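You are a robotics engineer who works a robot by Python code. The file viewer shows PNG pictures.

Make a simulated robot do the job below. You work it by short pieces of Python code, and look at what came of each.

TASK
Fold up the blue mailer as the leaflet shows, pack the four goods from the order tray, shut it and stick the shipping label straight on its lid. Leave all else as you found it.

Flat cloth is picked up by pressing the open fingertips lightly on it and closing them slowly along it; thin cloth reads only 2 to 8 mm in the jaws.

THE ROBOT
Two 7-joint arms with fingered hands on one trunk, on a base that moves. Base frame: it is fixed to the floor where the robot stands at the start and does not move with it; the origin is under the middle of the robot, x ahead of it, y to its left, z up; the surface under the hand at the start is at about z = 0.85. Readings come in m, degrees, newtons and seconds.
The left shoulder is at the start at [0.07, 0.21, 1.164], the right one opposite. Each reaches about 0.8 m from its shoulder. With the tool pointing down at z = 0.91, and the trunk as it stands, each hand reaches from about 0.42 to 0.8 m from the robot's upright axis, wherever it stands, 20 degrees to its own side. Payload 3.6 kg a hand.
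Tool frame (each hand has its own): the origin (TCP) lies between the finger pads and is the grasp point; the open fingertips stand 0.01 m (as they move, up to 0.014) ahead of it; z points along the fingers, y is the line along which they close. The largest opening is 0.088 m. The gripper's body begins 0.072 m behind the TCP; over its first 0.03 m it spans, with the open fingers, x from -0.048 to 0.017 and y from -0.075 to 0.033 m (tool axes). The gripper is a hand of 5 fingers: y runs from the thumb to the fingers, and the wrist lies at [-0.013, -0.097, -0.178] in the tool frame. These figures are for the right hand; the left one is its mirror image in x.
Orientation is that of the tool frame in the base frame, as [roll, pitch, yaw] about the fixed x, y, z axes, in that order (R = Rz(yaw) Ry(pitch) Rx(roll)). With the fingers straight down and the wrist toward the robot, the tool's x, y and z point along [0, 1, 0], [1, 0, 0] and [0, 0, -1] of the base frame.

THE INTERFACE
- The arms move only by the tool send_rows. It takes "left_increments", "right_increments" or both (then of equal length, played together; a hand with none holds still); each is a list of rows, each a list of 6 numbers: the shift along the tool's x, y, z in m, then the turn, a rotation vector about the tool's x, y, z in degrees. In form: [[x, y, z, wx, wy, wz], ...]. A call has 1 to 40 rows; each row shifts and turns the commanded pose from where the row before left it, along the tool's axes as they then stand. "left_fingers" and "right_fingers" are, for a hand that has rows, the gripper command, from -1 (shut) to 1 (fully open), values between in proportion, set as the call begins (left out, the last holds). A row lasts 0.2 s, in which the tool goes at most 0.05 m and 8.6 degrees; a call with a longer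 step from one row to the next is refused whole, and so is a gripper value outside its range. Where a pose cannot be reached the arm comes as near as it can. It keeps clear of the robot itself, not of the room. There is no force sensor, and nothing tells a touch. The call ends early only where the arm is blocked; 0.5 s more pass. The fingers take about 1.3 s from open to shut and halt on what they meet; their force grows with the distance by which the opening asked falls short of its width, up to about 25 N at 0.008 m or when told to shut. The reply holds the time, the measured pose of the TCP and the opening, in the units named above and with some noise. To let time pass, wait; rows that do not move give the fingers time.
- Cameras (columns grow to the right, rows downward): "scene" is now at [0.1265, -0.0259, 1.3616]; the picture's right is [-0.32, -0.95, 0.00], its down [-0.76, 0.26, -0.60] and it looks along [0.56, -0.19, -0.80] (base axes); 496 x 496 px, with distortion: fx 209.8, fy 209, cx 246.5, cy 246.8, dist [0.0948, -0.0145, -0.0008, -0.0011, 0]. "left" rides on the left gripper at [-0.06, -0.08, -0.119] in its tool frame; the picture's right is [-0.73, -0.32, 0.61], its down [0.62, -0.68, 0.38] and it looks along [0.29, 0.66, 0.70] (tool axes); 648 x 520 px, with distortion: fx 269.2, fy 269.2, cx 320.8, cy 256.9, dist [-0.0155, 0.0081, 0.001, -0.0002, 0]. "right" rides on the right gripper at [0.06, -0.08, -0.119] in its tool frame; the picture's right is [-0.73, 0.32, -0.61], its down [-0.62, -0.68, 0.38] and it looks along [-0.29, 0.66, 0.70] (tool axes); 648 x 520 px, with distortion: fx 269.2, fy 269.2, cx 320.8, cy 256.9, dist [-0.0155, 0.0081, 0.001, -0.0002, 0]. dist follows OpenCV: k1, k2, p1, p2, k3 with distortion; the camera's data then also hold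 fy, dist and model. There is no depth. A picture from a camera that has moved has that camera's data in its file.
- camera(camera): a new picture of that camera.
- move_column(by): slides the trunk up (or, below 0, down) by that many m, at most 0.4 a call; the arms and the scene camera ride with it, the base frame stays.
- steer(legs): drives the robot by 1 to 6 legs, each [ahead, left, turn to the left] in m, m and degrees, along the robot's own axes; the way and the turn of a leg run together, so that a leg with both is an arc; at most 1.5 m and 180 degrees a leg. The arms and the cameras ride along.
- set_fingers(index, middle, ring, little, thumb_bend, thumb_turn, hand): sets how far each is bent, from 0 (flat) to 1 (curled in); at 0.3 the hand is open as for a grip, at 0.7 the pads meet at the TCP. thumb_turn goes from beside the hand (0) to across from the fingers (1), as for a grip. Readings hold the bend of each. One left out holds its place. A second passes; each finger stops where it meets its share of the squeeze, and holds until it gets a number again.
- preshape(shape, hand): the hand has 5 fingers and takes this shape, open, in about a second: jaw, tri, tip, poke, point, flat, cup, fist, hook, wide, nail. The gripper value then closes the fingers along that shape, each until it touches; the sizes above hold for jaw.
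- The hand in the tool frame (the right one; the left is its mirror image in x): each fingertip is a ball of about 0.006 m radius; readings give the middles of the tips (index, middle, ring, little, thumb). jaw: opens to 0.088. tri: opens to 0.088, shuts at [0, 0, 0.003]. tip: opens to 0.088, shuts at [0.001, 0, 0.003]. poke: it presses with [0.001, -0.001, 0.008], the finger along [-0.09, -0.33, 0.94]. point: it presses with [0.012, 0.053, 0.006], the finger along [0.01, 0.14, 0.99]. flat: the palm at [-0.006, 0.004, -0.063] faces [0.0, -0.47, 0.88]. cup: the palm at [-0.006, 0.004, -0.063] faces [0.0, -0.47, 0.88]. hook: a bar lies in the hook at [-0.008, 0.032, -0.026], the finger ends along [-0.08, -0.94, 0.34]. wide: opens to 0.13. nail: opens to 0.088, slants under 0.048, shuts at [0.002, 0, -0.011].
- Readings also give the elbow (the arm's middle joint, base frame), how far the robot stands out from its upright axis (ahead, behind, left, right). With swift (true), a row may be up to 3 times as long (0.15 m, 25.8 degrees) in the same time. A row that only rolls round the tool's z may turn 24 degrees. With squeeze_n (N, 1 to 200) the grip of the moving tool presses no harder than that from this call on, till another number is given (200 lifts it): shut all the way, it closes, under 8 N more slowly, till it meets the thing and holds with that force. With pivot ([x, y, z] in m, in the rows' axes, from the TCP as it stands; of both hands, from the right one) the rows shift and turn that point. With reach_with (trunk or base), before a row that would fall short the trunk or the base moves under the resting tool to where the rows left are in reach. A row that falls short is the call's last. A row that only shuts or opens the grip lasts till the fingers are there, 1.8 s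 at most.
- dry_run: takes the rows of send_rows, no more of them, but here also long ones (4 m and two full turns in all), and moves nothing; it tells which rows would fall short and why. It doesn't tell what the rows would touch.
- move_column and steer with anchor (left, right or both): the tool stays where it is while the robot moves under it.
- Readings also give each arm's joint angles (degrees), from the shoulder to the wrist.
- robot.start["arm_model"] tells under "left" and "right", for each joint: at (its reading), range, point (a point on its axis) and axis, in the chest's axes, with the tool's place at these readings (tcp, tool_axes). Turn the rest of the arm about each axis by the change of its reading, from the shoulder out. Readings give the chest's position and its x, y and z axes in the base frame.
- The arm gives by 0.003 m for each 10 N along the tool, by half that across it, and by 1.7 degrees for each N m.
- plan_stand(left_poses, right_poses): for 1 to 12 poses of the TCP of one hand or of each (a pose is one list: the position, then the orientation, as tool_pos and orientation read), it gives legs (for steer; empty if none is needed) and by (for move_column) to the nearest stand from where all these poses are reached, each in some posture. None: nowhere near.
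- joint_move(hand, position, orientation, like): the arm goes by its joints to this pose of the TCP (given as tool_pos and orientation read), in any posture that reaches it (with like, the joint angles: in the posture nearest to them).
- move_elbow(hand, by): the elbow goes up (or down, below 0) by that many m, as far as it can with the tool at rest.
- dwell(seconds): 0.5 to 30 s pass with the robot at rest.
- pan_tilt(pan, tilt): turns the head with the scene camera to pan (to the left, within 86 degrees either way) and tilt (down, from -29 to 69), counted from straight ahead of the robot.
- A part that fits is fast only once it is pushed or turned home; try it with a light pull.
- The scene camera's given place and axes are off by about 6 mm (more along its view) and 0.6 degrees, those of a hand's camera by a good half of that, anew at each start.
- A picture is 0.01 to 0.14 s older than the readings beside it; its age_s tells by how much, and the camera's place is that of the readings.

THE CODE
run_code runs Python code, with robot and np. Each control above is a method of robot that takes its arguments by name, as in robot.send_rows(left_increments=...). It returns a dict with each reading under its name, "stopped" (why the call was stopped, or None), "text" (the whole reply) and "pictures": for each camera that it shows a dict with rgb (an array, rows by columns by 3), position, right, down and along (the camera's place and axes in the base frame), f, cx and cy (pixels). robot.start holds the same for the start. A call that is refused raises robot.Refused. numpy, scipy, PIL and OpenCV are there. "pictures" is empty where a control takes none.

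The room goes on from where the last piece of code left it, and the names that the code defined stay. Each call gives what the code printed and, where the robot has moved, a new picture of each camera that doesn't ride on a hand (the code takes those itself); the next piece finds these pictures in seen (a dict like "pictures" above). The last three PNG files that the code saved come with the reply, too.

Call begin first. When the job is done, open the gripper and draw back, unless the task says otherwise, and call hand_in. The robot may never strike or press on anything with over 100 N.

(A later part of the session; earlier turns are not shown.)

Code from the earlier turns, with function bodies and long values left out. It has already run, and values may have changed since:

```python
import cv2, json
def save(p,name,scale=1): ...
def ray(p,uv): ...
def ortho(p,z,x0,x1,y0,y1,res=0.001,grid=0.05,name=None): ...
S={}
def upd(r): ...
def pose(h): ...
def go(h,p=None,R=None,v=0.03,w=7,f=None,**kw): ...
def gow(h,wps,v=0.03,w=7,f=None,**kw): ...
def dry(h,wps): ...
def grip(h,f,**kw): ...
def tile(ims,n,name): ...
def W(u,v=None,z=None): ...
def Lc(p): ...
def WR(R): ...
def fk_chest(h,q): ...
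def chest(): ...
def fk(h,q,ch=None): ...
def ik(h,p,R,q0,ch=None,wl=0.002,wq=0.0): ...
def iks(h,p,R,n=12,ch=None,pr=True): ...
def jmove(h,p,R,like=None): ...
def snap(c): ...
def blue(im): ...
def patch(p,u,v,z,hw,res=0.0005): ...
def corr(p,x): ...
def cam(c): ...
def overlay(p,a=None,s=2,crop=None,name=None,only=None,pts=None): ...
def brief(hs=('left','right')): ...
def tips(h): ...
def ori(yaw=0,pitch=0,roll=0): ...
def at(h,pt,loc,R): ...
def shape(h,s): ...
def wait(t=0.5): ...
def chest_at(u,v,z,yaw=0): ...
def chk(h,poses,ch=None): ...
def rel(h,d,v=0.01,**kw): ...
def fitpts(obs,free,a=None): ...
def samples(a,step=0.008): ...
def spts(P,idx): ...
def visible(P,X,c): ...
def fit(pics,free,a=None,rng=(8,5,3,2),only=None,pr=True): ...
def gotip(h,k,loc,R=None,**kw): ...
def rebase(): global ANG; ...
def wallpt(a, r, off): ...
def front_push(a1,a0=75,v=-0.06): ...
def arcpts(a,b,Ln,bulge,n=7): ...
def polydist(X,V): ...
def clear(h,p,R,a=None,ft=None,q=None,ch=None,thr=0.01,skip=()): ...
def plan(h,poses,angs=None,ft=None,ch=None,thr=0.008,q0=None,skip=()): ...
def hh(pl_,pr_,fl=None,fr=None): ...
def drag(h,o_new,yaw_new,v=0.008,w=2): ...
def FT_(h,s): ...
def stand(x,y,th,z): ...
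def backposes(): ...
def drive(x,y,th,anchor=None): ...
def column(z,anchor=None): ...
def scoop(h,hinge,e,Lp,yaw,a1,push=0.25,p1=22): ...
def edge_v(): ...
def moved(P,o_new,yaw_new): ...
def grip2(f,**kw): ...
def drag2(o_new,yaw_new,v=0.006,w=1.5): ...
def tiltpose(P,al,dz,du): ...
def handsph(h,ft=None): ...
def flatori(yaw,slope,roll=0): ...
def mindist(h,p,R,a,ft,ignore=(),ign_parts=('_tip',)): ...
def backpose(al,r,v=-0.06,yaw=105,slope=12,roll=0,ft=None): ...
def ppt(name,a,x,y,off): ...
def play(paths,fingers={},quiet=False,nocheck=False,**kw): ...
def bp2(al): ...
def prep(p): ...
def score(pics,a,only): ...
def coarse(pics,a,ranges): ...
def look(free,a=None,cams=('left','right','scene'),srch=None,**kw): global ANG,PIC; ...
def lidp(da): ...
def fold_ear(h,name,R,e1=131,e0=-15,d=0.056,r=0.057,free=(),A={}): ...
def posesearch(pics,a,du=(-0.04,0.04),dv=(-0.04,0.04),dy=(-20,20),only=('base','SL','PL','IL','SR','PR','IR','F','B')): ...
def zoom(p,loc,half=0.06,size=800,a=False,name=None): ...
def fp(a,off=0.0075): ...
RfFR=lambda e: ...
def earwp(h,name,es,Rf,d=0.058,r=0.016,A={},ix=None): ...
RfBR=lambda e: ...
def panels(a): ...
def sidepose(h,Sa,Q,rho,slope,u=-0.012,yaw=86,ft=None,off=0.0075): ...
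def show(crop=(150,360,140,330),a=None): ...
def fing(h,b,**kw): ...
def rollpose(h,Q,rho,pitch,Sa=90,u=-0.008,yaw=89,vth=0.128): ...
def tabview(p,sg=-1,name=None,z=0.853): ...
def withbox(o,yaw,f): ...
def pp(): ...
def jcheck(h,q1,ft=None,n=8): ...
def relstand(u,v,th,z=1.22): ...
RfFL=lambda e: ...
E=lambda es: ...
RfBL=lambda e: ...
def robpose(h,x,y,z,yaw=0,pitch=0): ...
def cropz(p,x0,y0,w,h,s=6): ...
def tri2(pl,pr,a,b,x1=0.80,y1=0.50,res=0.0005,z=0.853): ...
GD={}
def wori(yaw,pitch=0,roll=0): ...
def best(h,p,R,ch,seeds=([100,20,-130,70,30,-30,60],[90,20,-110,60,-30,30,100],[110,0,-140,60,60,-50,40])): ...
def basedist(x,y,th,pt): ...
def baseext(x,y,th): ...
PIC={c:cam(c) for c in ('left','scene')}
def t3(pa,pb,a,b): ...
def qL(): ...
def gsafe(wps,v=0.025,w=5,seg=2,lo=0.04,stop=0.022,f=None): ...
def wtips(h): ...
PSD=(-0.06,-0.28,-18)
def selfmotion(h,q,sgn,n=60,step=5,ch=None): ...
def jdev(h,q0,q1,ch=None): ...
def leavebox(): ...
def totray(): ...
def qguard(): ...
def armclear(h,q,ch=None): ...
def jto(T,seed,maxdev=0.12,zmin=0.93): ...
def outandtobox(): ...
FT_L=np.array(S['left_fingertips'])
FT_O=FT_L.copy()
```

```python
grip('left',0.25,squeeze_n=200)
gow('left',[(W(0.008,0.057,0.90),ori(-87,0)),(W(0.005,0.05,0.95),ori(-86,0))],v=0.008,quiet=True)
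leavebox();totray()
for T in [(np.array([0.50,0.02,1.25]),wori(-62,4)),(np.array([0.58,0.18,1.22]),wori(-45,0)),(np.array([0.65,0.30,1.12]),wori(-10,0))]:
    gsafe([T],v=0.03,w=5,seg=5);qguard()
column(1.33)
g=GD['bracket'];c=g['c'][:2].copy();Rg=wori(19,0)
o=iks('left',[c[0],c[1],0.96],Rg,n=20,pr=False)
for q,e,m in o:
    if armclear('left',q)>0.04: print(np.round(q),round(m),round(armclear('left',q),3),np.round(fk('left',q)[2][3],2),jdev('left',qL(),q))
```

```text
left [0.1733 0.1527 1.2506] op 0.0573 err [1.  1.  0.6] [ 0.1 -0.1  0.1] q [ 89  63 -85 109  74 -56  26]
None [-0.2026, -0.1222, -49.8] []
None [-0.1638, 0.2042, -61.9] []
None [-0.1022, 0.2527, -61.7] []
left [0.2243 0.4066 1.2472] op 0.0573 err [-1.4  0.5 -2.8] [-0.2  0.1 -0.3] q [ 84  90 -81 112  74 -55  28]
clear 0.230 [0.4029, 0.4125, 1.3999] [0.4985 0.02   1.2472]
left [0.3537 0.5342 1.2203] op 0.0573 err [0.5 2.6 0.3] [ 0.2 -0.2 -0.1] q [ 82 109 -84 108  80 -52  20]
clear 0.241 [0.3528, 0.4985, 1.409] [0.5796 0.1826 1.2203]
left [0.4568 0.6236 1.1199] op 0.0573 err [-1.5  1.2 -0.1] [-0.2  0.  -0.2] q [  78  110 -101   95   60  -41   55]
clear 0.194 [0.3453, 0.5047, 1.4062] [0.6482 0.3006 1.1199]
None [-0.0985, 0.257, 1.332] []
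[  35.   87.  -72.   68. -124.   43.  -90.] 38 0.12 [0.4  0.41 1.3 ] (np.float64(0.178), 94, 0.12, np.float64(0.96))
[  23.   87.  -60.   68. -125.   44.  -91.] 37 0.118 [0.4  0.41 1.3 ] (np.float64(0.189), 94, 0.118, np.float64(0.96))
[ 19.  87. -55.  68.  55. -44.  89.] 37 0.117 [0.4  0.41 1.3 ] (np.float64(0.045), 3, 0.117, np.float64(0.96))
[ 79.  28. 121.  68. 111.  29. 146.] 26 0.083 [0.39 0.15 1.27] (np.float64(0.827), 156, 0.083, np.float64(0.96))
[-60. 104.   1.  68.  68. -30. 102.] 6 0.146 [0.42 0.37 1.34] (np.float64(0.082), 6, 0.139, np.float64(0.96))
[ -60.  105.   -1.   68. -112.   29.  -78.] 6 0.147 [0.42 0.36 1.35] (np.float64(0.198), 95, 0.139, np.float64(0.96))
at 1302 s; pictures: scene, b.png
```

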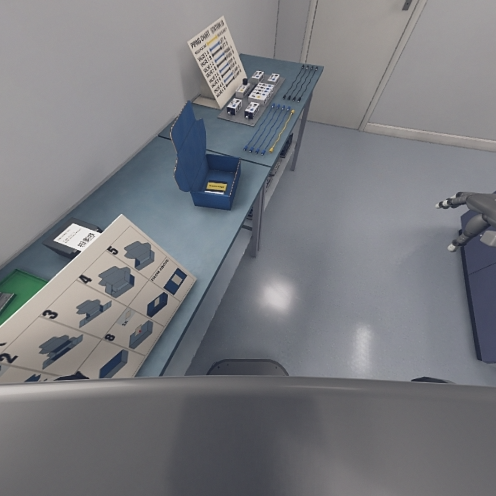

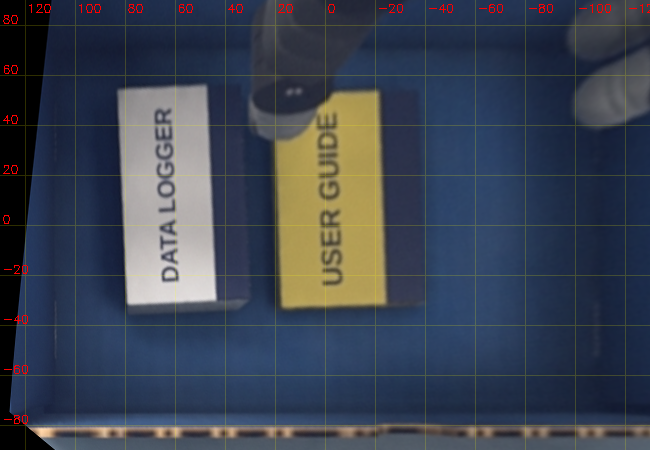

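```python
jto((np.array([c[0],c[1],0.96]),Rg),[19,87,-55,68,55,-44,89])
grip('left',0.28)
gsafe([(np.array([c[0],c[1],0.89]),Rg)],v=0.012,w=4,lo=0.045)
p=cam('left');save(p,'b.png',1.6);ortho(p,0.860,0.63,0.79,0.22,0.38,res=0.00025,grid=0.02,name='a.png');print(np.round(wtips('left'),4))
```

```text
[ 19.  87. -55.  68.  55. -44.  89.] 0.0 (np.float64(0.045), 3, 0.117, np.float64(0.96))
None
left [0.5127 0.6084 0.9604] op 0.0573 err [-0.4 -0.3  0.4] [ 0.2 -0.  -0.2] q [ 42  88 -80  69  56 -43  90]
left [0.514  0.6095 0.8881] op 0.0575 err [ 0.9  0.8 -1.9] [ 0.2  0.1 -0.2] q [ 36  77 -82  55  56 -35  92]
clear 0.079 [0.406, 0.3759, 1.2576] [0.7069 0.3058 0.8881]
[[0.7421 0.3103 0.885 ]
 [0.737  0.324  0.8855]
 [0.694  0.3242 0.9343]
 [0.69   0.3328 0.9398]
 [0.6743 0.2952 0.8853]]
at 1307 s; pictures: scene, b.png, a.png
```

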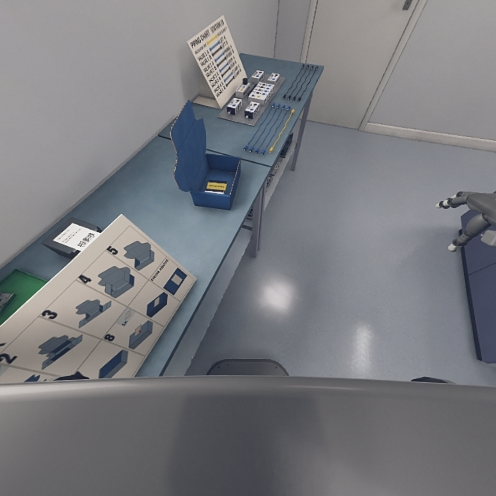

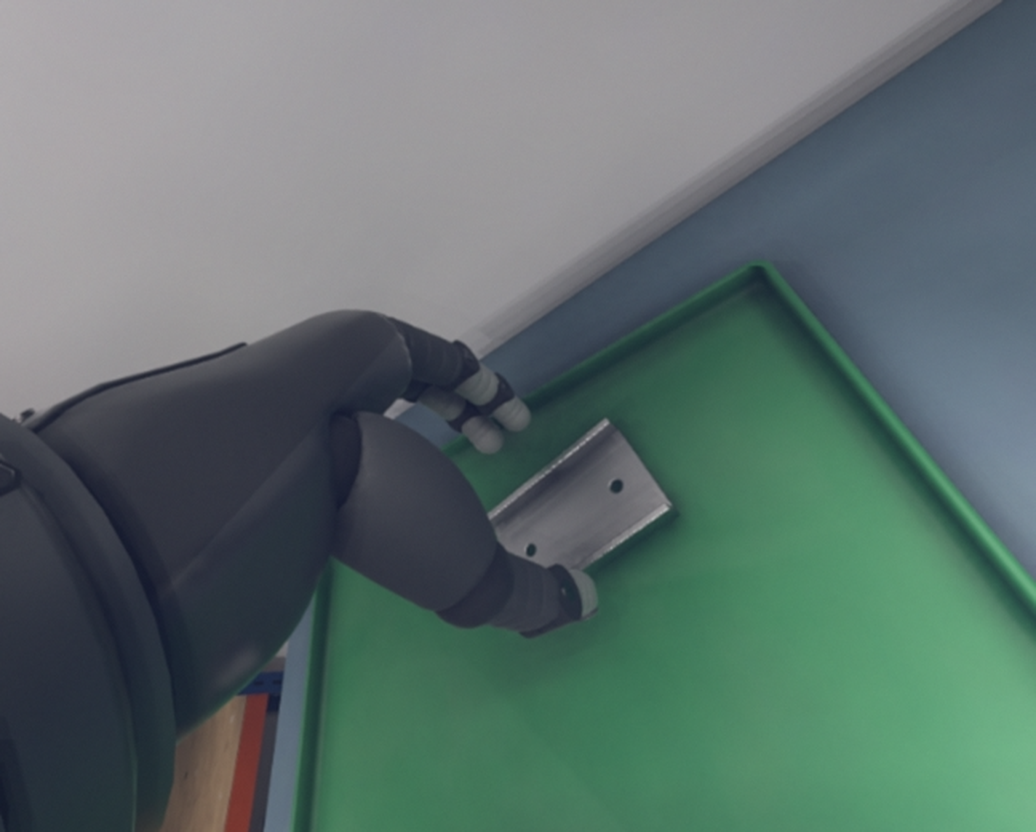

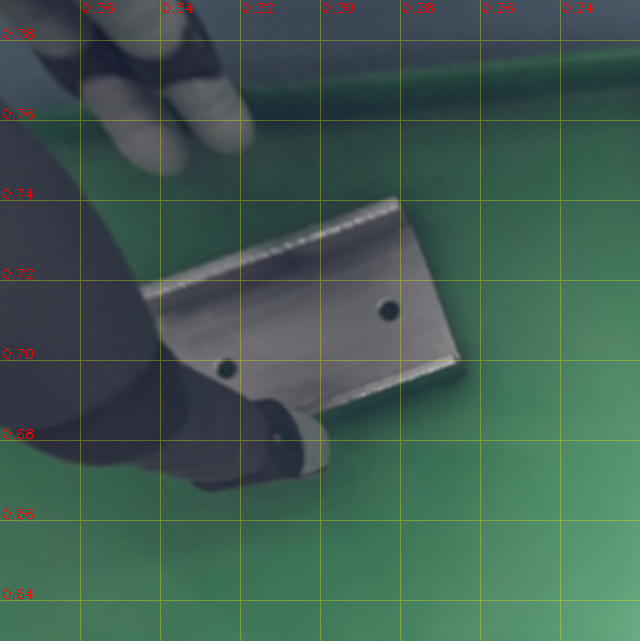

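```python
gsafe([(np.array([c[0],c[1],0.8625]),Rg)],v=0.006,w=4,lo=0.04)
grip('left',-1,squeeze_n=12);wait(0.5);print(S['left_opening'],np.round(wtips('left')[[0,1,4]],4).tolist())
save(cam('left'),'a.png',1.4)
gsafe([(np.array([c[0],c[1],0.895]),Rg)],v=0.006,seg=6);print(S['left_opening']);save(cam('left'),'b.png',1.4)
```

```text
left [0.514  0.6088 0.8634] op 0.0575 err [0.9 0.1 0.9] [ 0.2 -0.2 -0.2] q [ 34  72 -82  48  57 -32  91]
clear 0.058 [0.4026, 0.3613, 1.2328] [0.7071 0.3051 0.8634]
0.0397 [[0.7308, 0.3065, 0.8608], [0.7264, 0.3189, 0.8609], [0.6795, 0.295, 0.8604]]
left [0.514  0.6098 0.8926] op 0.0349 err [ 0.9  1.2 -2.4] [ 0.2 -0.  -0.2] q [ 36  78 -80  56  55 -35  93]
clear 0.083 [0.4062, 0.3823, 1.2591] [0.7068 0.3061 0.8926]
0.0349
at 1313 s; pictures: scene, a.png, b.png
```

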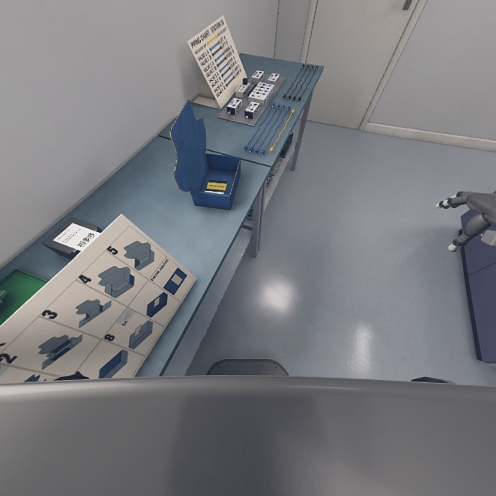

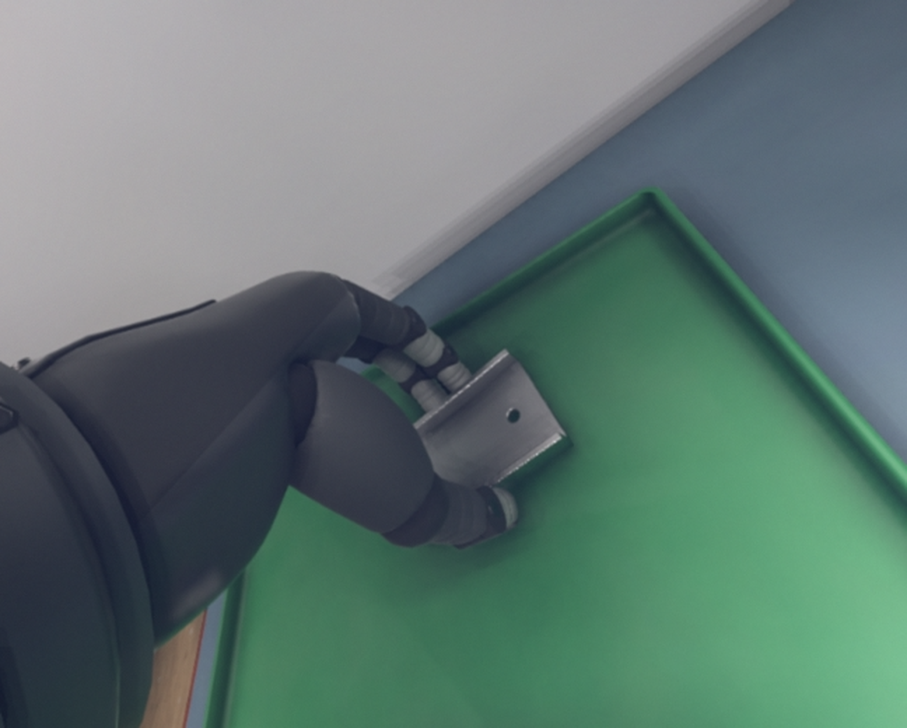

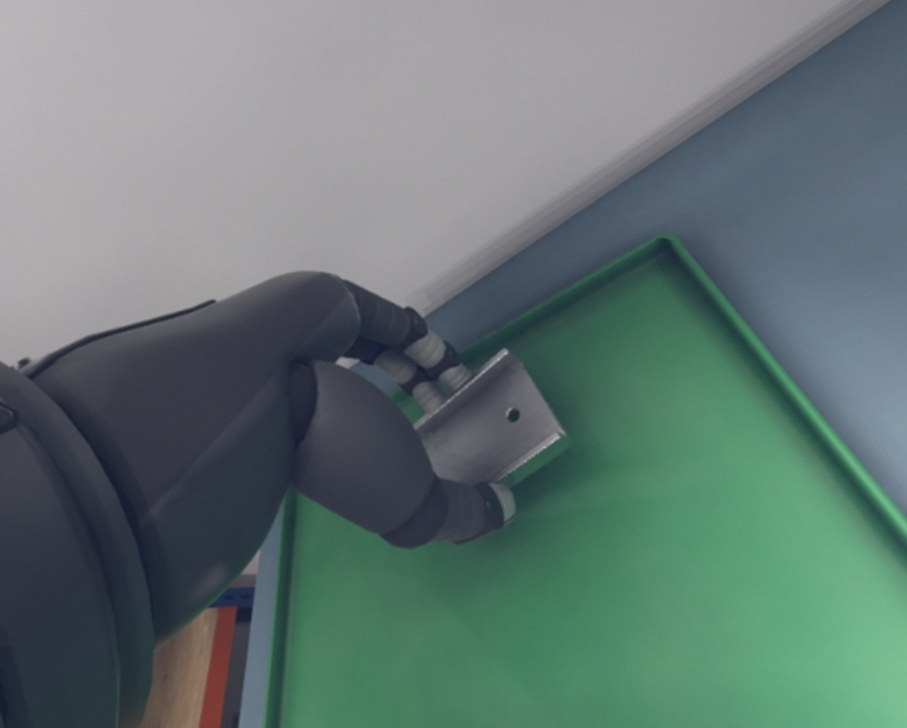

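```python
gsafe([(np.array([0.69,0.31,0.97]),wori(10,0))],v=0.015,w=4,seg=4);print(S['left_opening'])
column(1.399)
gsafe([(np.array([0.63,0.29,1.10]),wori(-20,4))],v=0.02,w=4,seg=5)
if qL()[0]<65: upd(robot.move_elbow(hand='left',by=-0.05));print(qL(),S['left_elbow'],armclear('left',qL()))
gsafe([(np.array([0.60,0.25,1.16]),wori(-40,4))],v=0.02,w=4,seg=5);qguard()
assert S['left_opening']>0.03
outandtobox()
gow('left',[(W(-0.02,0.06,1.23),ori(-68,2)),(W(-0.015,0.0,1.08),ori(-78,0)),(W(0.006,-0.008,0.965),ori(-85,0))],v=0.025,w=4)
look(['du','dv','dyaw','F'],cams=('left','scene'));rebase()
overlay(PIC['left'],s=1.4,name='b.png')
```

```text
left [0.4991 0.6187 0.9701] op 0.0349 err [-0.3 -0.3  0.1] [ 0.1 -0.2 -0.1] q [ 36  94 -78  76  54 -36  89]
clear 0.128 [0.3978, 0.4314, 1.3248] [0.6898 0.3096 0.9701]
0.0349
None [-0.0987, 0.2557, 1.3969] []
left [0.4356 0.6176 1.1003] op 0.0348 err [-0.6 -1.9  0.3] [-0.2  0.2  0.3] q [ 37 111 -82  99  42 -19  82]
clear 0.165 [0.3608, 0.4744, 1.4673] [0.6301 0.288  1.1003]
[  73.   111.4 -103.4   99.    51.9  -28.8   58.8] [0.3406, 0.5079, 1.4164] 0.16573518418044397
left [0.3947 0.5909 1.1616] op 0.0348 err [-0.1 -0.5  1.6] [-0.1 -0.1  0.2] q [ 65 116 -88 105  81 -27  20]
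clear 0.208 [0.3261, 0.5136, 1.4448] [0.6001 0.2495 1.1616]
left [0.3526 0.5294 1.2224] op 0.0348 err [-0.7 -2.2  2.4] [-0.1  0.1  0.2] q [ 66 111 -75 106  93 -41   5]
clear 0.254 [0.3455, 0.4989, 1.4389] [0.5801 0.1777 1.2224]
left [0.2248 0.4039 1.2535] op 0.0348 err [-0.9 -2.2  3.5] [-0.2  0.2  0.3] q [ 66  89 -61 112  74 -57  28]
clear 0.225 [0.4063, 0.4094, 1.4001] [0.4999 0.0176 1.2535]
left [0.0384 0.3149 1.2531] op 0.0355 err [0.2 0.2 3.1] [-0.3 -0.   0.1] q [ 75  61 -66 110  70 -65  24]
None [-0.1944, -0.1451, -45.1] []
None [-0.0574, -0.2703, -17.2] []
0.0349
left [ 0.0072 -0.0104  0.966 ] op 0.0344 err [ 1.2 -2.4  1. ] [0.1 0.  0.2] q [  64   22 -100   82   48  -34   31]
{'du': 0.0012, 'dv': -0.0033, 'dyaw': -0.1, 'F': 89.0} n 500 med 0.51
BOX {'o': array([ 0.42024155, -0.44007629,  0.        ]), 'yaw': 18.828492800504055}
at 1340 s; pictures: scene, b.png
```

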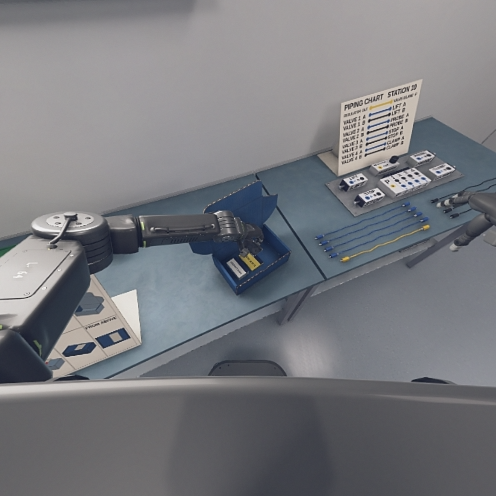

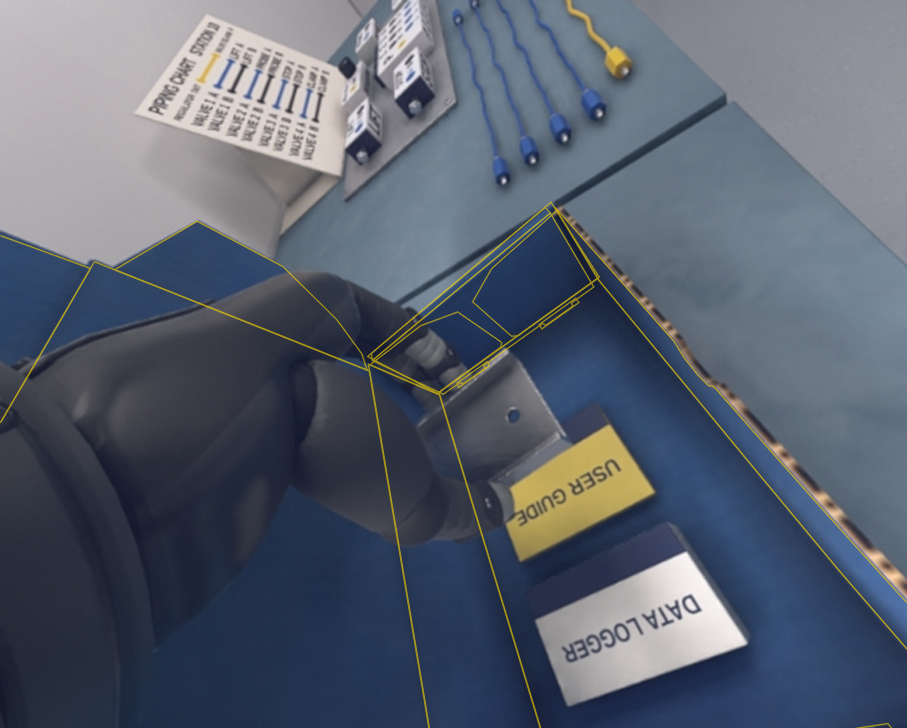

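```python
go('left',W(0.009,-0.013,0.895),ori(-87,0),v=0.012,quiet=True);go('left',W(0.009,-0.013,0.8705),ori(-87,0),v=0.004);print(np.round(tips('left'),4),S['left_opening'])
save(cam('left'),'c.png',1.4)
grip('left',0.14,squeeze_n=200)
gow('left',[(W(0.009,-0.014,0.90),ori(-87,0))],v=0.008,quiet=True)
leavebox();totray()
for T in [(np.array([0.50,0.02,1.25]),wori(-62,4)),(np.array([0.57,0.18,1.23]),wori(-62,0)),(np.array([0.60,0.33,1.17]),wori(-75,0))]:
    gsafe([T],v=0.03,w=5,seg=5);qguard()
column(1.33)
c=np.array([0.554,0.3795]);Rg=wori(-89.5,0)
for z in(0.96,0.865):
  o=iks('left',[c[0],c[1],z],Rg,n=24,pr=False);print(z)
  for q,e,m in o:
    if armclear('left',q)>0.03: print(np.round(q),round(m),round(armclear('left',q),3),np.round(fk('left',q)[2][3],2),jdev('left',qL(),q))
```

```text
left [ 0.0108 -0.0138  0.8707] op 0.0356 err [ 1.8 -0.8  0.2] [ 0.2 -0.1  0.2] q [  58   12 -107   58   58  -19   18]
[[ 0.0049 -0.0355  0.8678]
 [ 0.0192 -0.0353  0.8682]
 [ 0.0322 -0.0102  0.9261]
 [ 0.0411 -0.0067  0.9294]
 [ 0.0087  0.0149  0.8673]] 0.0356
left [0.1776 0.1709 1.2478] op 0.0487 err [ 0.7  1.6 -2.2] [ 0.1 -0.1  0.2] q [ 90  63 -85 109  74 -56  25]
None [-0.2015, -0.1245, -50.2] []
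None [-0.1618, 0.2035, -61.7] []
None [-0.0986, 0.2626, -62.0] []
left [0.2217 0.4109 1.2491] op 0.0487 err [-2.2  1.2 -0.9] [-0.1 -0.2 -0.2] q [ 86  89 -81 113  73 -57  28]
clear 0.226 [0.4051, 0.4123, 1.3988] [0.4975 0.0204 1.2491]
left [0.3402 0.5388 1.2309] op 0.0487 err [-1.7  0.3  0.9] [-0.1  0.3 -0.3] q [ 87 109 -85 104  95 -55  -6]
clear 0.237 [0.3521, 0.5007, 1.3976] [0.5683 0.1797 1.2309]
left [0.4169 0.6726 1.1691] op 0.0487 err [-1.7  1.8 -0.9] [-0.   0.1 -0. ] q [  96  118 -100   83  118  -61  -57]
clear 0.222 [0.3139, 0.5369, 1.3767] [0.5978 0.3311 1.1691]
None [-0.0978, 0.2597, 1.3349] []
0.96
[  37.  102. -105.   72.   13.   48.   52.] 33 0.135 [0.38 0.47 1.36] (np.float64(0.166), 38, 0.135, np.float64(0.96))
[  2. 102. -81.  72.  30.  51.  43.] 30 0.137 [0.39 0.44 1.37] (np.float64(0.172), 38, 0.137, np.float64(0.96))
[ -24.  104.  -65.   72. -138.  -54. -144.] 26 0.137 [0.4  0.42 1.37] (np.float64(0.358), 113, 0.137, np.float64(0.96))
[142.  74. 123.  72.  50.  57.  33.] 24 0.137 [0.41 0.4  1.37] (np.float64(0.848), 156, 0.137, np.float64(0.943))
[ 141.   74.  124.   72. -129.  -58. -148.] 23 0.137 [0.41 0.4  1.37] (np.float64(0.726), 96, 0.137, np.float64(0.952))
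[ 116.  122. -132.   72.  123.  -61.  -90.] 15 0.103 [0.3  0.53 1.25] (np.float64(0.008), 0, 0.103, np.float64(0.96))
[-52.  52.  51.  72. -72.  70.  95.] 11 0.087 [0.29 0.53 1.21] (np.float64(0.418), 63, 0.042, np.float64(0.96))
[-51.  52.  51.  72. 107. -70. -85.] 11 0.085 [0.29 0.53 1.21] (np.float64(0.256), 15, 0.041, np.float64(0.96))
0.865
[-33.  80. -33.  53.  10.  50.  50.] 31 0.083 [0.38 0.45 1.27] (np.float64(0.246), 44, 0.083, np.float64(0.865))
[ -7.  83. -69.  53.  23.  51.  44.] 30 0.085 [0.39 0.44 1.27] (np.float64(0.213), 41, 0.085, np.float64(0.865))
[ -36.   54.   29.   53.  115.  -63. -100.] 18 0.05 [0.31 0.49 1.18] (np.float64(0.242), 16, 0.019, np.float64(0.865))
[  21.   84. -103.   53. -148.  -53. -140.] 16 0.086 [0.39 0.43 1.27] (np.float64(0.353), 113, 0.086, np.float64(0.865))
[158.  98. 131.  53.  17.  50.  47.] 12 0.084 [0.38 0.45 1.27] (np.float64(0.853), 135, 0.084, np.float64(0.815))
[ 149.  131. -143.   53.  102.  -69.  -98.] 4 0.04 [0.3  0.48 1.16] (np.float64(0.055), 3, 0.04, np.float64(0.865))
[ 149.  131. -144.   53.  -77.   69.   82.] 3 0.041 [0.3  0.48 1.16] (np.float64(0.256), 57, 0.041, np.float64(0.865))
at 1374 s; pictures: scene, c.png, b.png
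```

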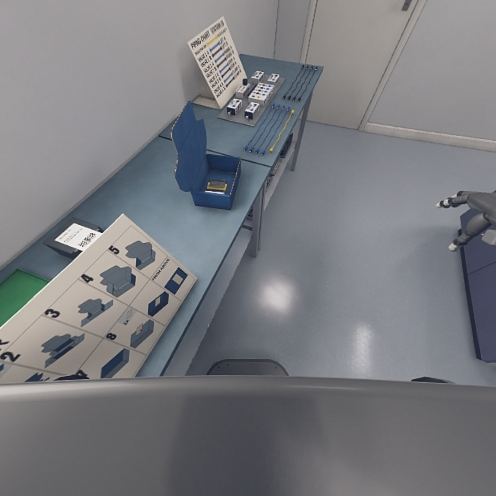

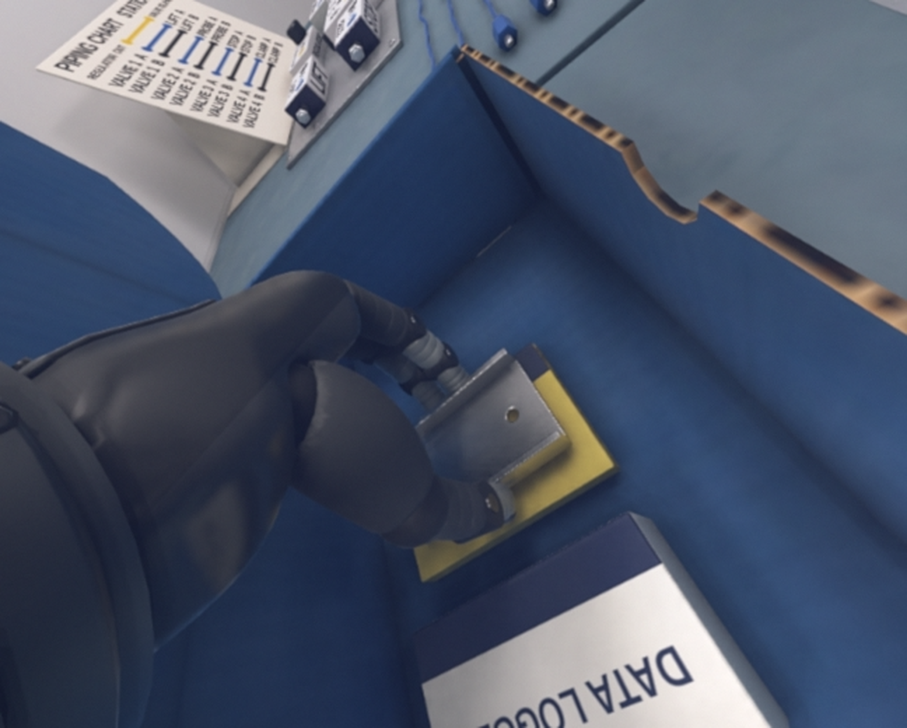

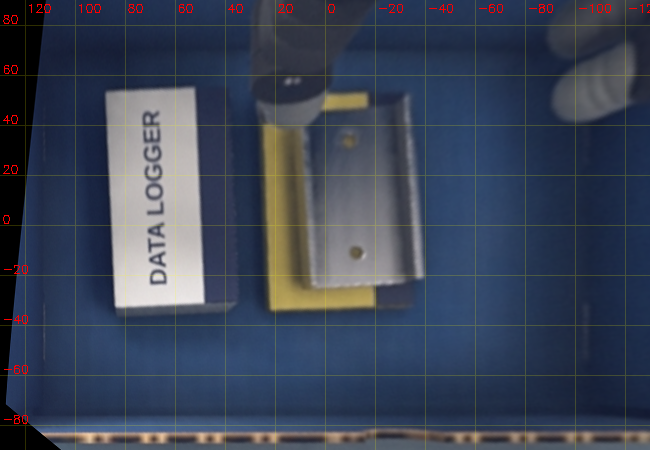

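```python
gsafe([(np.array([0.615,0.32,1.03]),wori(-54,0))],v=0.02,w=4,lo=0.06)
if S['left_elbow'][2]<1.31: upd(robot.move_elbow(hand='left',by=1.33-S['left_elbow'][2]));print(qL(),S['left_elbow'])
jto((np.array([0.615,0.32,0.99]),wori(-54,0)),[10,104,-70,81,22,14,79],maxdev=0.13)
grip('left',1.0)
gsafe([(np.array([c[0],c[1],0.96]),Rg),(np.array([c[0],c[1],0.90]),Rg)],v=0.012,w=3,lo=0.05)
p=cam('left');save(p,'b.png',1.6);ortho(p,0.865,0.48,0.64,0.30,0.46,res=0.00025,grid=0.02,name='a.png');print(np.round(wtips('left'),4))
```

```text
left [0.4304 0.6567 1.0294] op 0.0487 err [ 0.8  0.2 -0.6] [ 0.1  0.1 -0.1] q [  95  116 -115   85  112  -36  -36]
clear 0.129 [0.3223, 0.5289, 1.3125] [0.6157 0.3204 1.0294]
[ 14. 106. -77.  82.  27.  20.  75.] 0.0006 (np.float64(0.102), 20, 0.129, np.float64(0.99))
None
left [0.4292 0.656  0.9896] op 0.0487 err [-0.4 -0.6 -0.4] [0.2 0.3 0.2] q [ 11 107 -75  82  31  21  72]
left [0.3911 0.733  0.8991] op 0.0826 err [ 0.   0.4 -0.9] [-0.2  0.2  0. ] q [ 15  91 -94  61  28  51  42]
clear 0.106 [0.3926, 0.4368, 1.3089] [0.5539 0.3799 0.8991]
[[0.5475 0.3309 0.8979]
 [0.5616 0.3312 0.8956]
 [0.5749 0.3861 0.9466]
 [0.5837 0.3871 0.9516]
 [0.5537 0.4308 0.8983]]
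at 1393 s; pictures: scene, b.png, a.png
```

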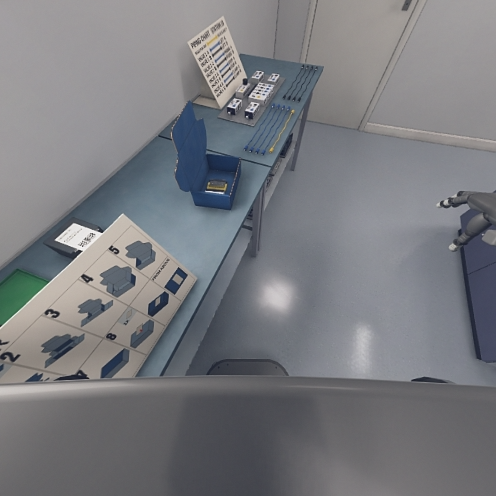

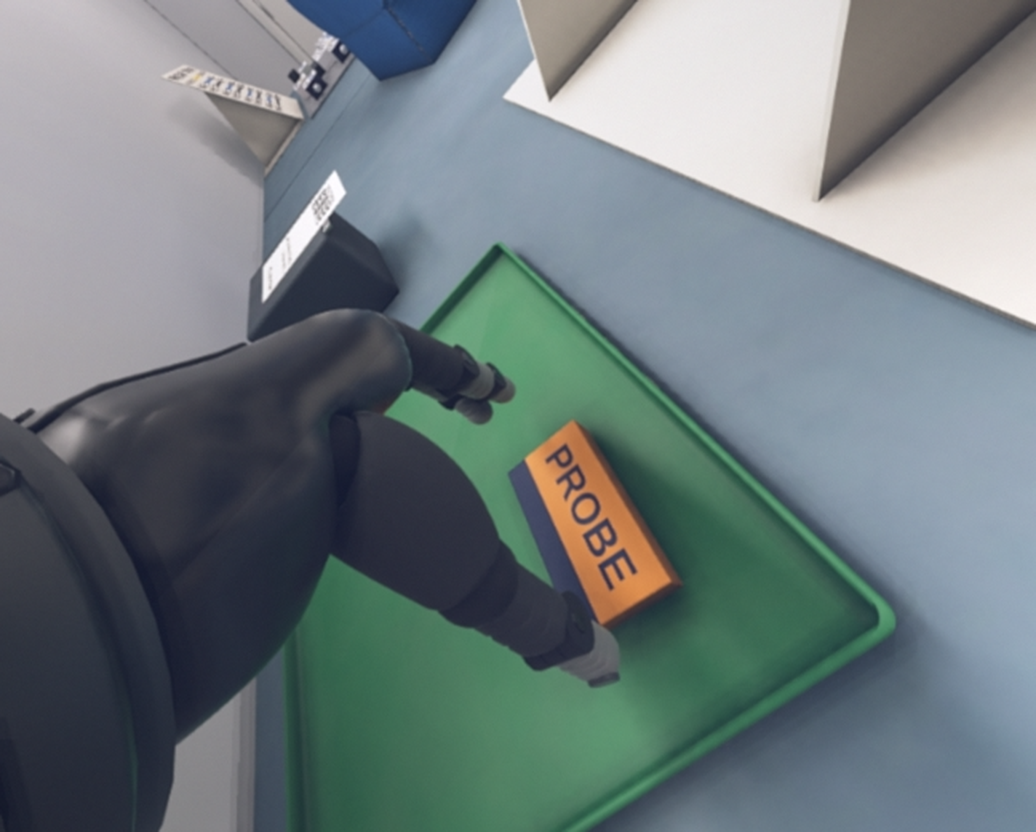

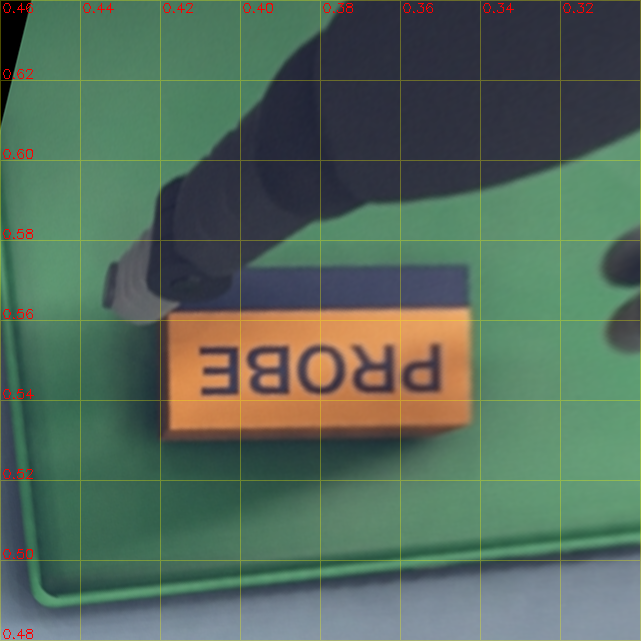

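```python
c=np.array([0.553,0.3795])
gsafe([(np.array([c[0],c[1],0.862]),Rg)],v=0.006,w=4,lo=0.04)
grip('left',-1,squeeze_n=12);wait(0.5);print(S['left_opening'],np.round(wtips('left')[[0,1,4]],4).tolist())
gsafe([(np.array([c[0],c[1],0.895]),Rg)],v=0.006,seg=6);print(S['left_opening']);save(cam('left'),'b.png',1.4)
```

```text
left [0.3913 0.7318 0.8628] op 0.0825 err [ 1.1 -1.1  0.8] [-0.4  0.1  0. ] q [ 13  83 -95  52  31  54  41]
clear 0.083 [0.3953, 0.4261, 1.2702] [0.5544 0.3788 0.8628]
0.0771 [[0.5465, 0.3326, 0.8588], [0.5611, 0.3377, 0.8604], [0.5529, 0.4231, 0.8604]]
left [0.3906 0.7337 0.8952] op 0.0753 err [0.5 0.8 0.2] [-0.   0.1 -0. ] q [ 14  90 -94  60  29  51  42]
clear 0.104 [0.3943, 0.4356, 1.3091] [0.5532 0.3804 0.8952]
0.0753
at 1400 s; pictures: scene, b.png
```

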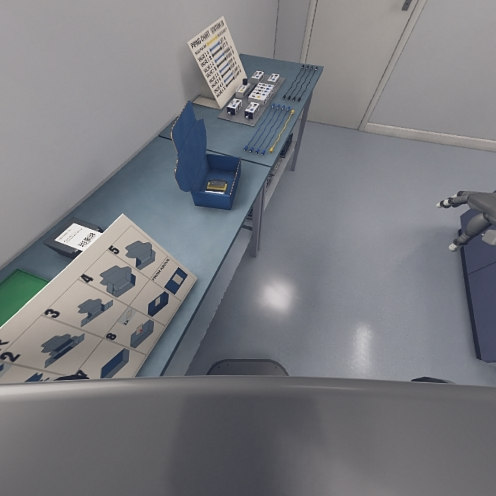

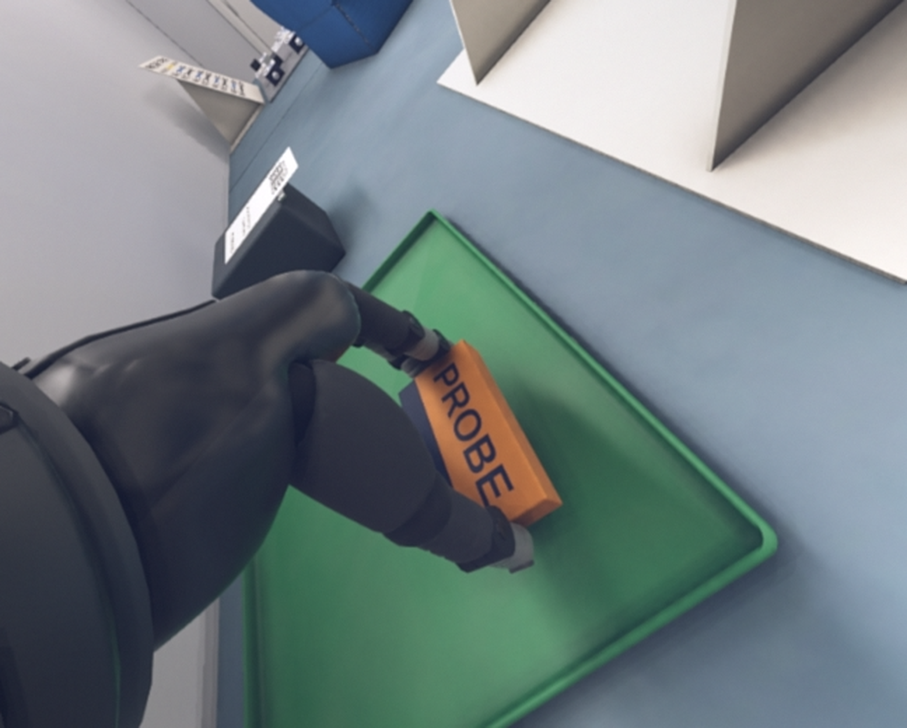

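```python
ims=[cv2.resize(cam('left')['rgb'][200:460,250:500],None,fx=2.5,fy=2.5)]
gsafe([(np.array([0.575,0.36,0.95]),wori(-75,0)),(np.array([0.615,0.31,0.98]),wori(-50,0))],v=0.012,w=3,seg=4);print(S['left_opening'])
ims.append(cv2.resize(cam('left')['rgb'][200:460,250:500],None,fx=2.5,fy=2.5))
column(1.399)
gsafe([(np.array([0.615,0.29,1.09]),wori(-25,4))],v=0.02,w=4,seg=5)
if qL()[0]<65: upd(robot.move_elbow(hand='left',by=-0.06));print(qL(),S['left_elbow'],armclear('left',qL()))
ims.append(cv2.resize(cam('left')['rgb'][200:460,250:500],None,fx=2.5,fy=2.5));tile(ims,3,'a.png');print(S['left_opening'])
```

```text
left [0.4251 0.6484 0.9802] op 0.0755 err [-1.4  1.3  0.2] [-0.1 -0.1 -0.1] q [ 16 105 -78  84  31  15  74]
clear 0.130 [0.3831, 0.4467, 1.3868] [0.6133 0.3108 0.9802]
0.0755
None [-0.0969, 0.2589, 1.3968] []
left [0.4196 0.6296 1.0877] op 0.0758 err [-0.3  1.5 -2.3] [ 0.2  0.1 -0.1] q [ 44 111 -88 101  38 -16  79]
clear 0.151 [0.3546, 0.4861, 1.46] [0.6142 0.2913 1.0877]
[  80.8  113.6 -110.4  100.5   53.5  -27.    50. ] [0.3327, 0.5235, 1.4024] 0.15021743641396912
0.075
at 1411 s; pictures: scene, a.png
```

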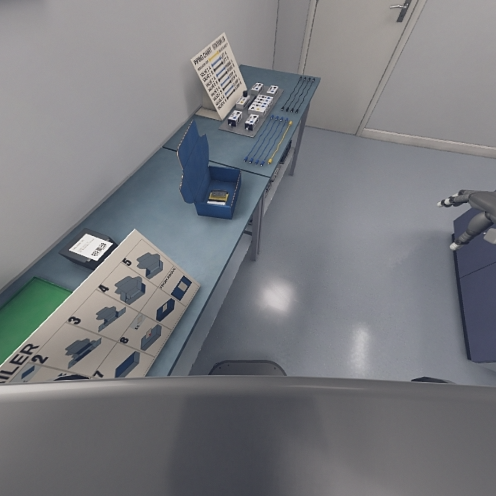

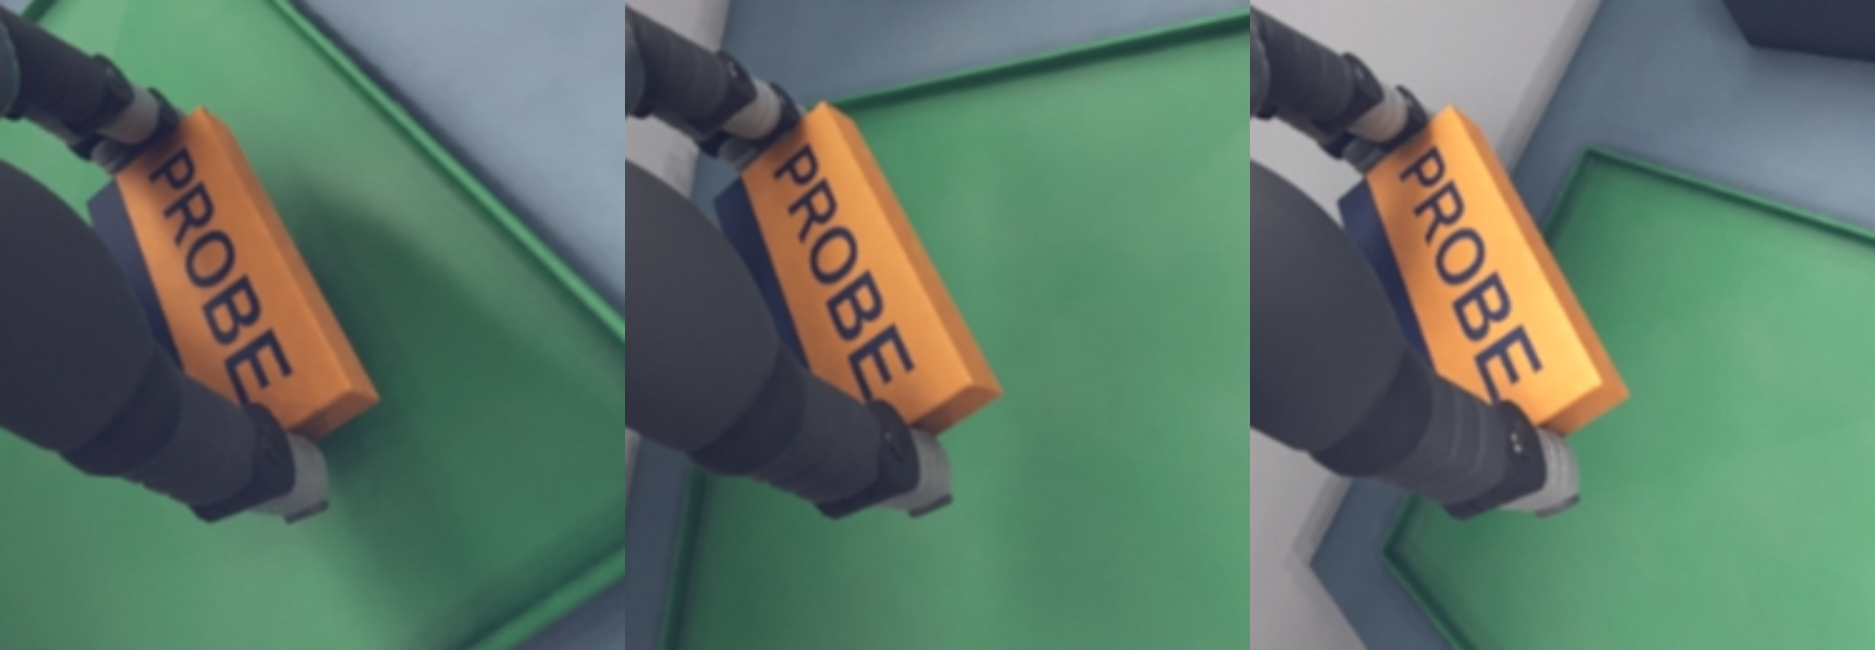

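```python
gsafe([(np.array([0.60,0.25,1.16]),wori(-40,4))],v=0.02,w=4,seg=5);qguard()
D1=cam('left')
for T in [(np.array([0.58,0.18,1.22]),wori(-54,3)),(np.array([0.50,0.02,1.25]),wori(-62,4))]:
    gsafe([T],v=0.03,w=5,seg=5);qguard()
go('left',*robpose('left',0.55,0.22,1.25,-25,4),v=0.025,w=4)
drive(-0.20,-0.15,-45)
st=relstand(-0.56,-0.15,-4,1.33);print(st,baseext(*st[:3]),basedist(*st[:3],(0.32,-0.66)))
drive(-0.18,-0.50,0);drive(*st[:3]);print(S['left_opening'])
FT_L=np.array(S['left_fingertips']);FT_O=FT_L.copy();FT_O[:2,1]=0.05;FT_O[4,1]=-0.05
print(np.round(Lc(pose('left')[0]),3))
plan('left',[(W(-0.02,0.0,1.18),ori(-15,2)),(W(-0.003,-0.06,1.05),ori(-5,0)),(W(0.0,-0.064,0.96),ori(0,0)),(W(0.002,-0.064,0.864),ori(0,0))],ft=FT_O,thr=0.02,ch=stand(*st))
```

```text
left [0.3951 0.5963 1.1598] op 0.077 err [ 2.3  1.1 -0.2] [ 0.2  0.1 -0.1] q [ 75 116 -94 104  79 -32  18]
clear 0.205 [0.326, 0.5229, 1.4213] [0.6018 0.2518 1.1598]
left [0.3532 0.5356 1.2183] op 0.0768 err [ 1.9  0.3 -1.7] [0.2 0.1 0.2] q [ 76 110 -82 105  90 -44   5]
clear 0.244 [0.3511, 0.5035, 1.4202] [0.5817 0.1809 1.2183]
left [0.2248 0.4086 1.2502] op 0.0766 err [ 0.8 -1.1  0.2] [-0.  -0.   0.2] q [ 76  89 -71 112  73 -57  28]
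clear 0.225 [0.4068, 0.4123, 1.3981] [0.5011 0.0192 1.2502]
left [0.0406 0.3215 1.2494] op 0.0766 err [ 0.  -3.1 -0.6] [ 0.3  0.3 -0. ] q [ 82  63 -76 110  73 -60  25]
None [-0.1975, -0.1494, -45.7] []
(np.float64(-0.06138176322700789), np.float64(-0.7627820153646172), 14.828492800504055, 1.33) 0.14485393054631088 0.13798495922606147
None [-0.1822, -0.4888, -0.3] []
None [-0.0651, -0.7598, 14.9] []
0.0764
[0.003 0.037 1.25 ]
l [-0.02 -0.    1.18] [ 97  58 -94 118  63 -66  56] m15 | 
l [-0.003 -0.06   1.05 ] [  87   41 -105  108   44  -64   81] m17 | 
l [ 0.    -0.064  0.96 ] [  75   36 -106   98   33  -62   90] m19 | 
l [ 0.002 -0.064  0.864] [  60   30 -101   83   22  -54   89] m27 | middle_tip/base:2 index_tip/base:2 thumb_tip/base:3 middle_tip/table:3 middle/B:13 middle/base:14 index/base:14 thumb/base:15
at 1430 s; pictures: scene
```

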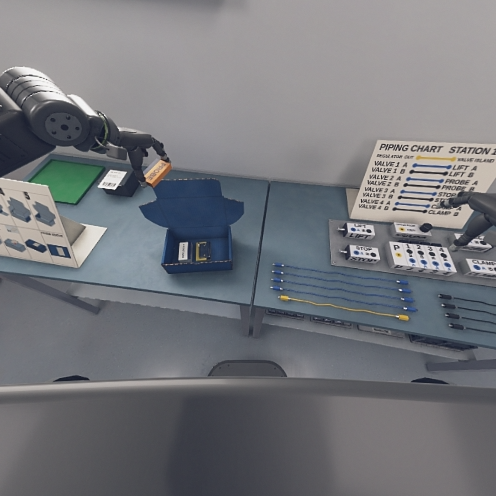

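```python
go('left',W(-0.02,0.0,1.24),ori(-15,2),v=0.02,w=4)
column(1.33)
gow('left',[(W(-0.006,-0.058,1.05),ori(-5,0)),(W(-0.002,-0.062,0.965),ori(0,0))],v=0.02,w=4)
look(['du','dv','dyaw','F','B'],cams=('left','scene'));rebase()
overlay(PIC['left'],s=1.4,name='b.png')
# probe pose in the hand
p=PIC['left'];P_,R_=pose('left')
for uv in ((464,341),(551,497),(400,392)):
    d=ray(p,(np.array(uv)+0.5)/1.4-0.5);o=R_.T@(p['position']-P_);d=R_.T@d;print(np.round(o+d*(-0.003-o[2])/d[2],4))
go('left',W(0.002,-0.064,0.895),ori(0,0),v=0.012);overlay(cam('left'),s=1.4,name='c.png')
```

```text
left [-2.0500e-02  3.0000e-04  1.2402e+00] op 0.0764 err [-0.5  0.3  0.2] [ 0.1  0.2 -0.1] q [ 82  57 -77 118  59 -72  52]
None [-0.0603, -0.7582, 1.3329] []
left [-0.0022 -0.0633  0.9659] op 0.0764 err [-0.2 -1.3  0.9] [ 0.2 -0.3  0.1] q [ 62  37 -88  99  28 -68  79]
{'du': 0.0007, 'dv': 0.0004, 'dyaw': -0.1, 'F': 89.7, 'B': 88.6} n 493 med 0.35
BOX {'o': array([ 0.42076432, -0.43951131,  0.        ]), 'yaw': 18.740279305847757}
[-0.0219  0.0314 -0.003 ]
[-0.0228 -0.0396 -0.003 ]
[ 0.0163  0.0336 -0.003 ]
left [ 0.0036 -0.0646  0.8942] op 0.0764 err [ 1.6 -0.6 -0.8] [ 0.2 -0.3  0.2] q [ 56  32 -90  88  22 -60  81]
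at 1438 s; pictures: scene, b.png, c.png
```

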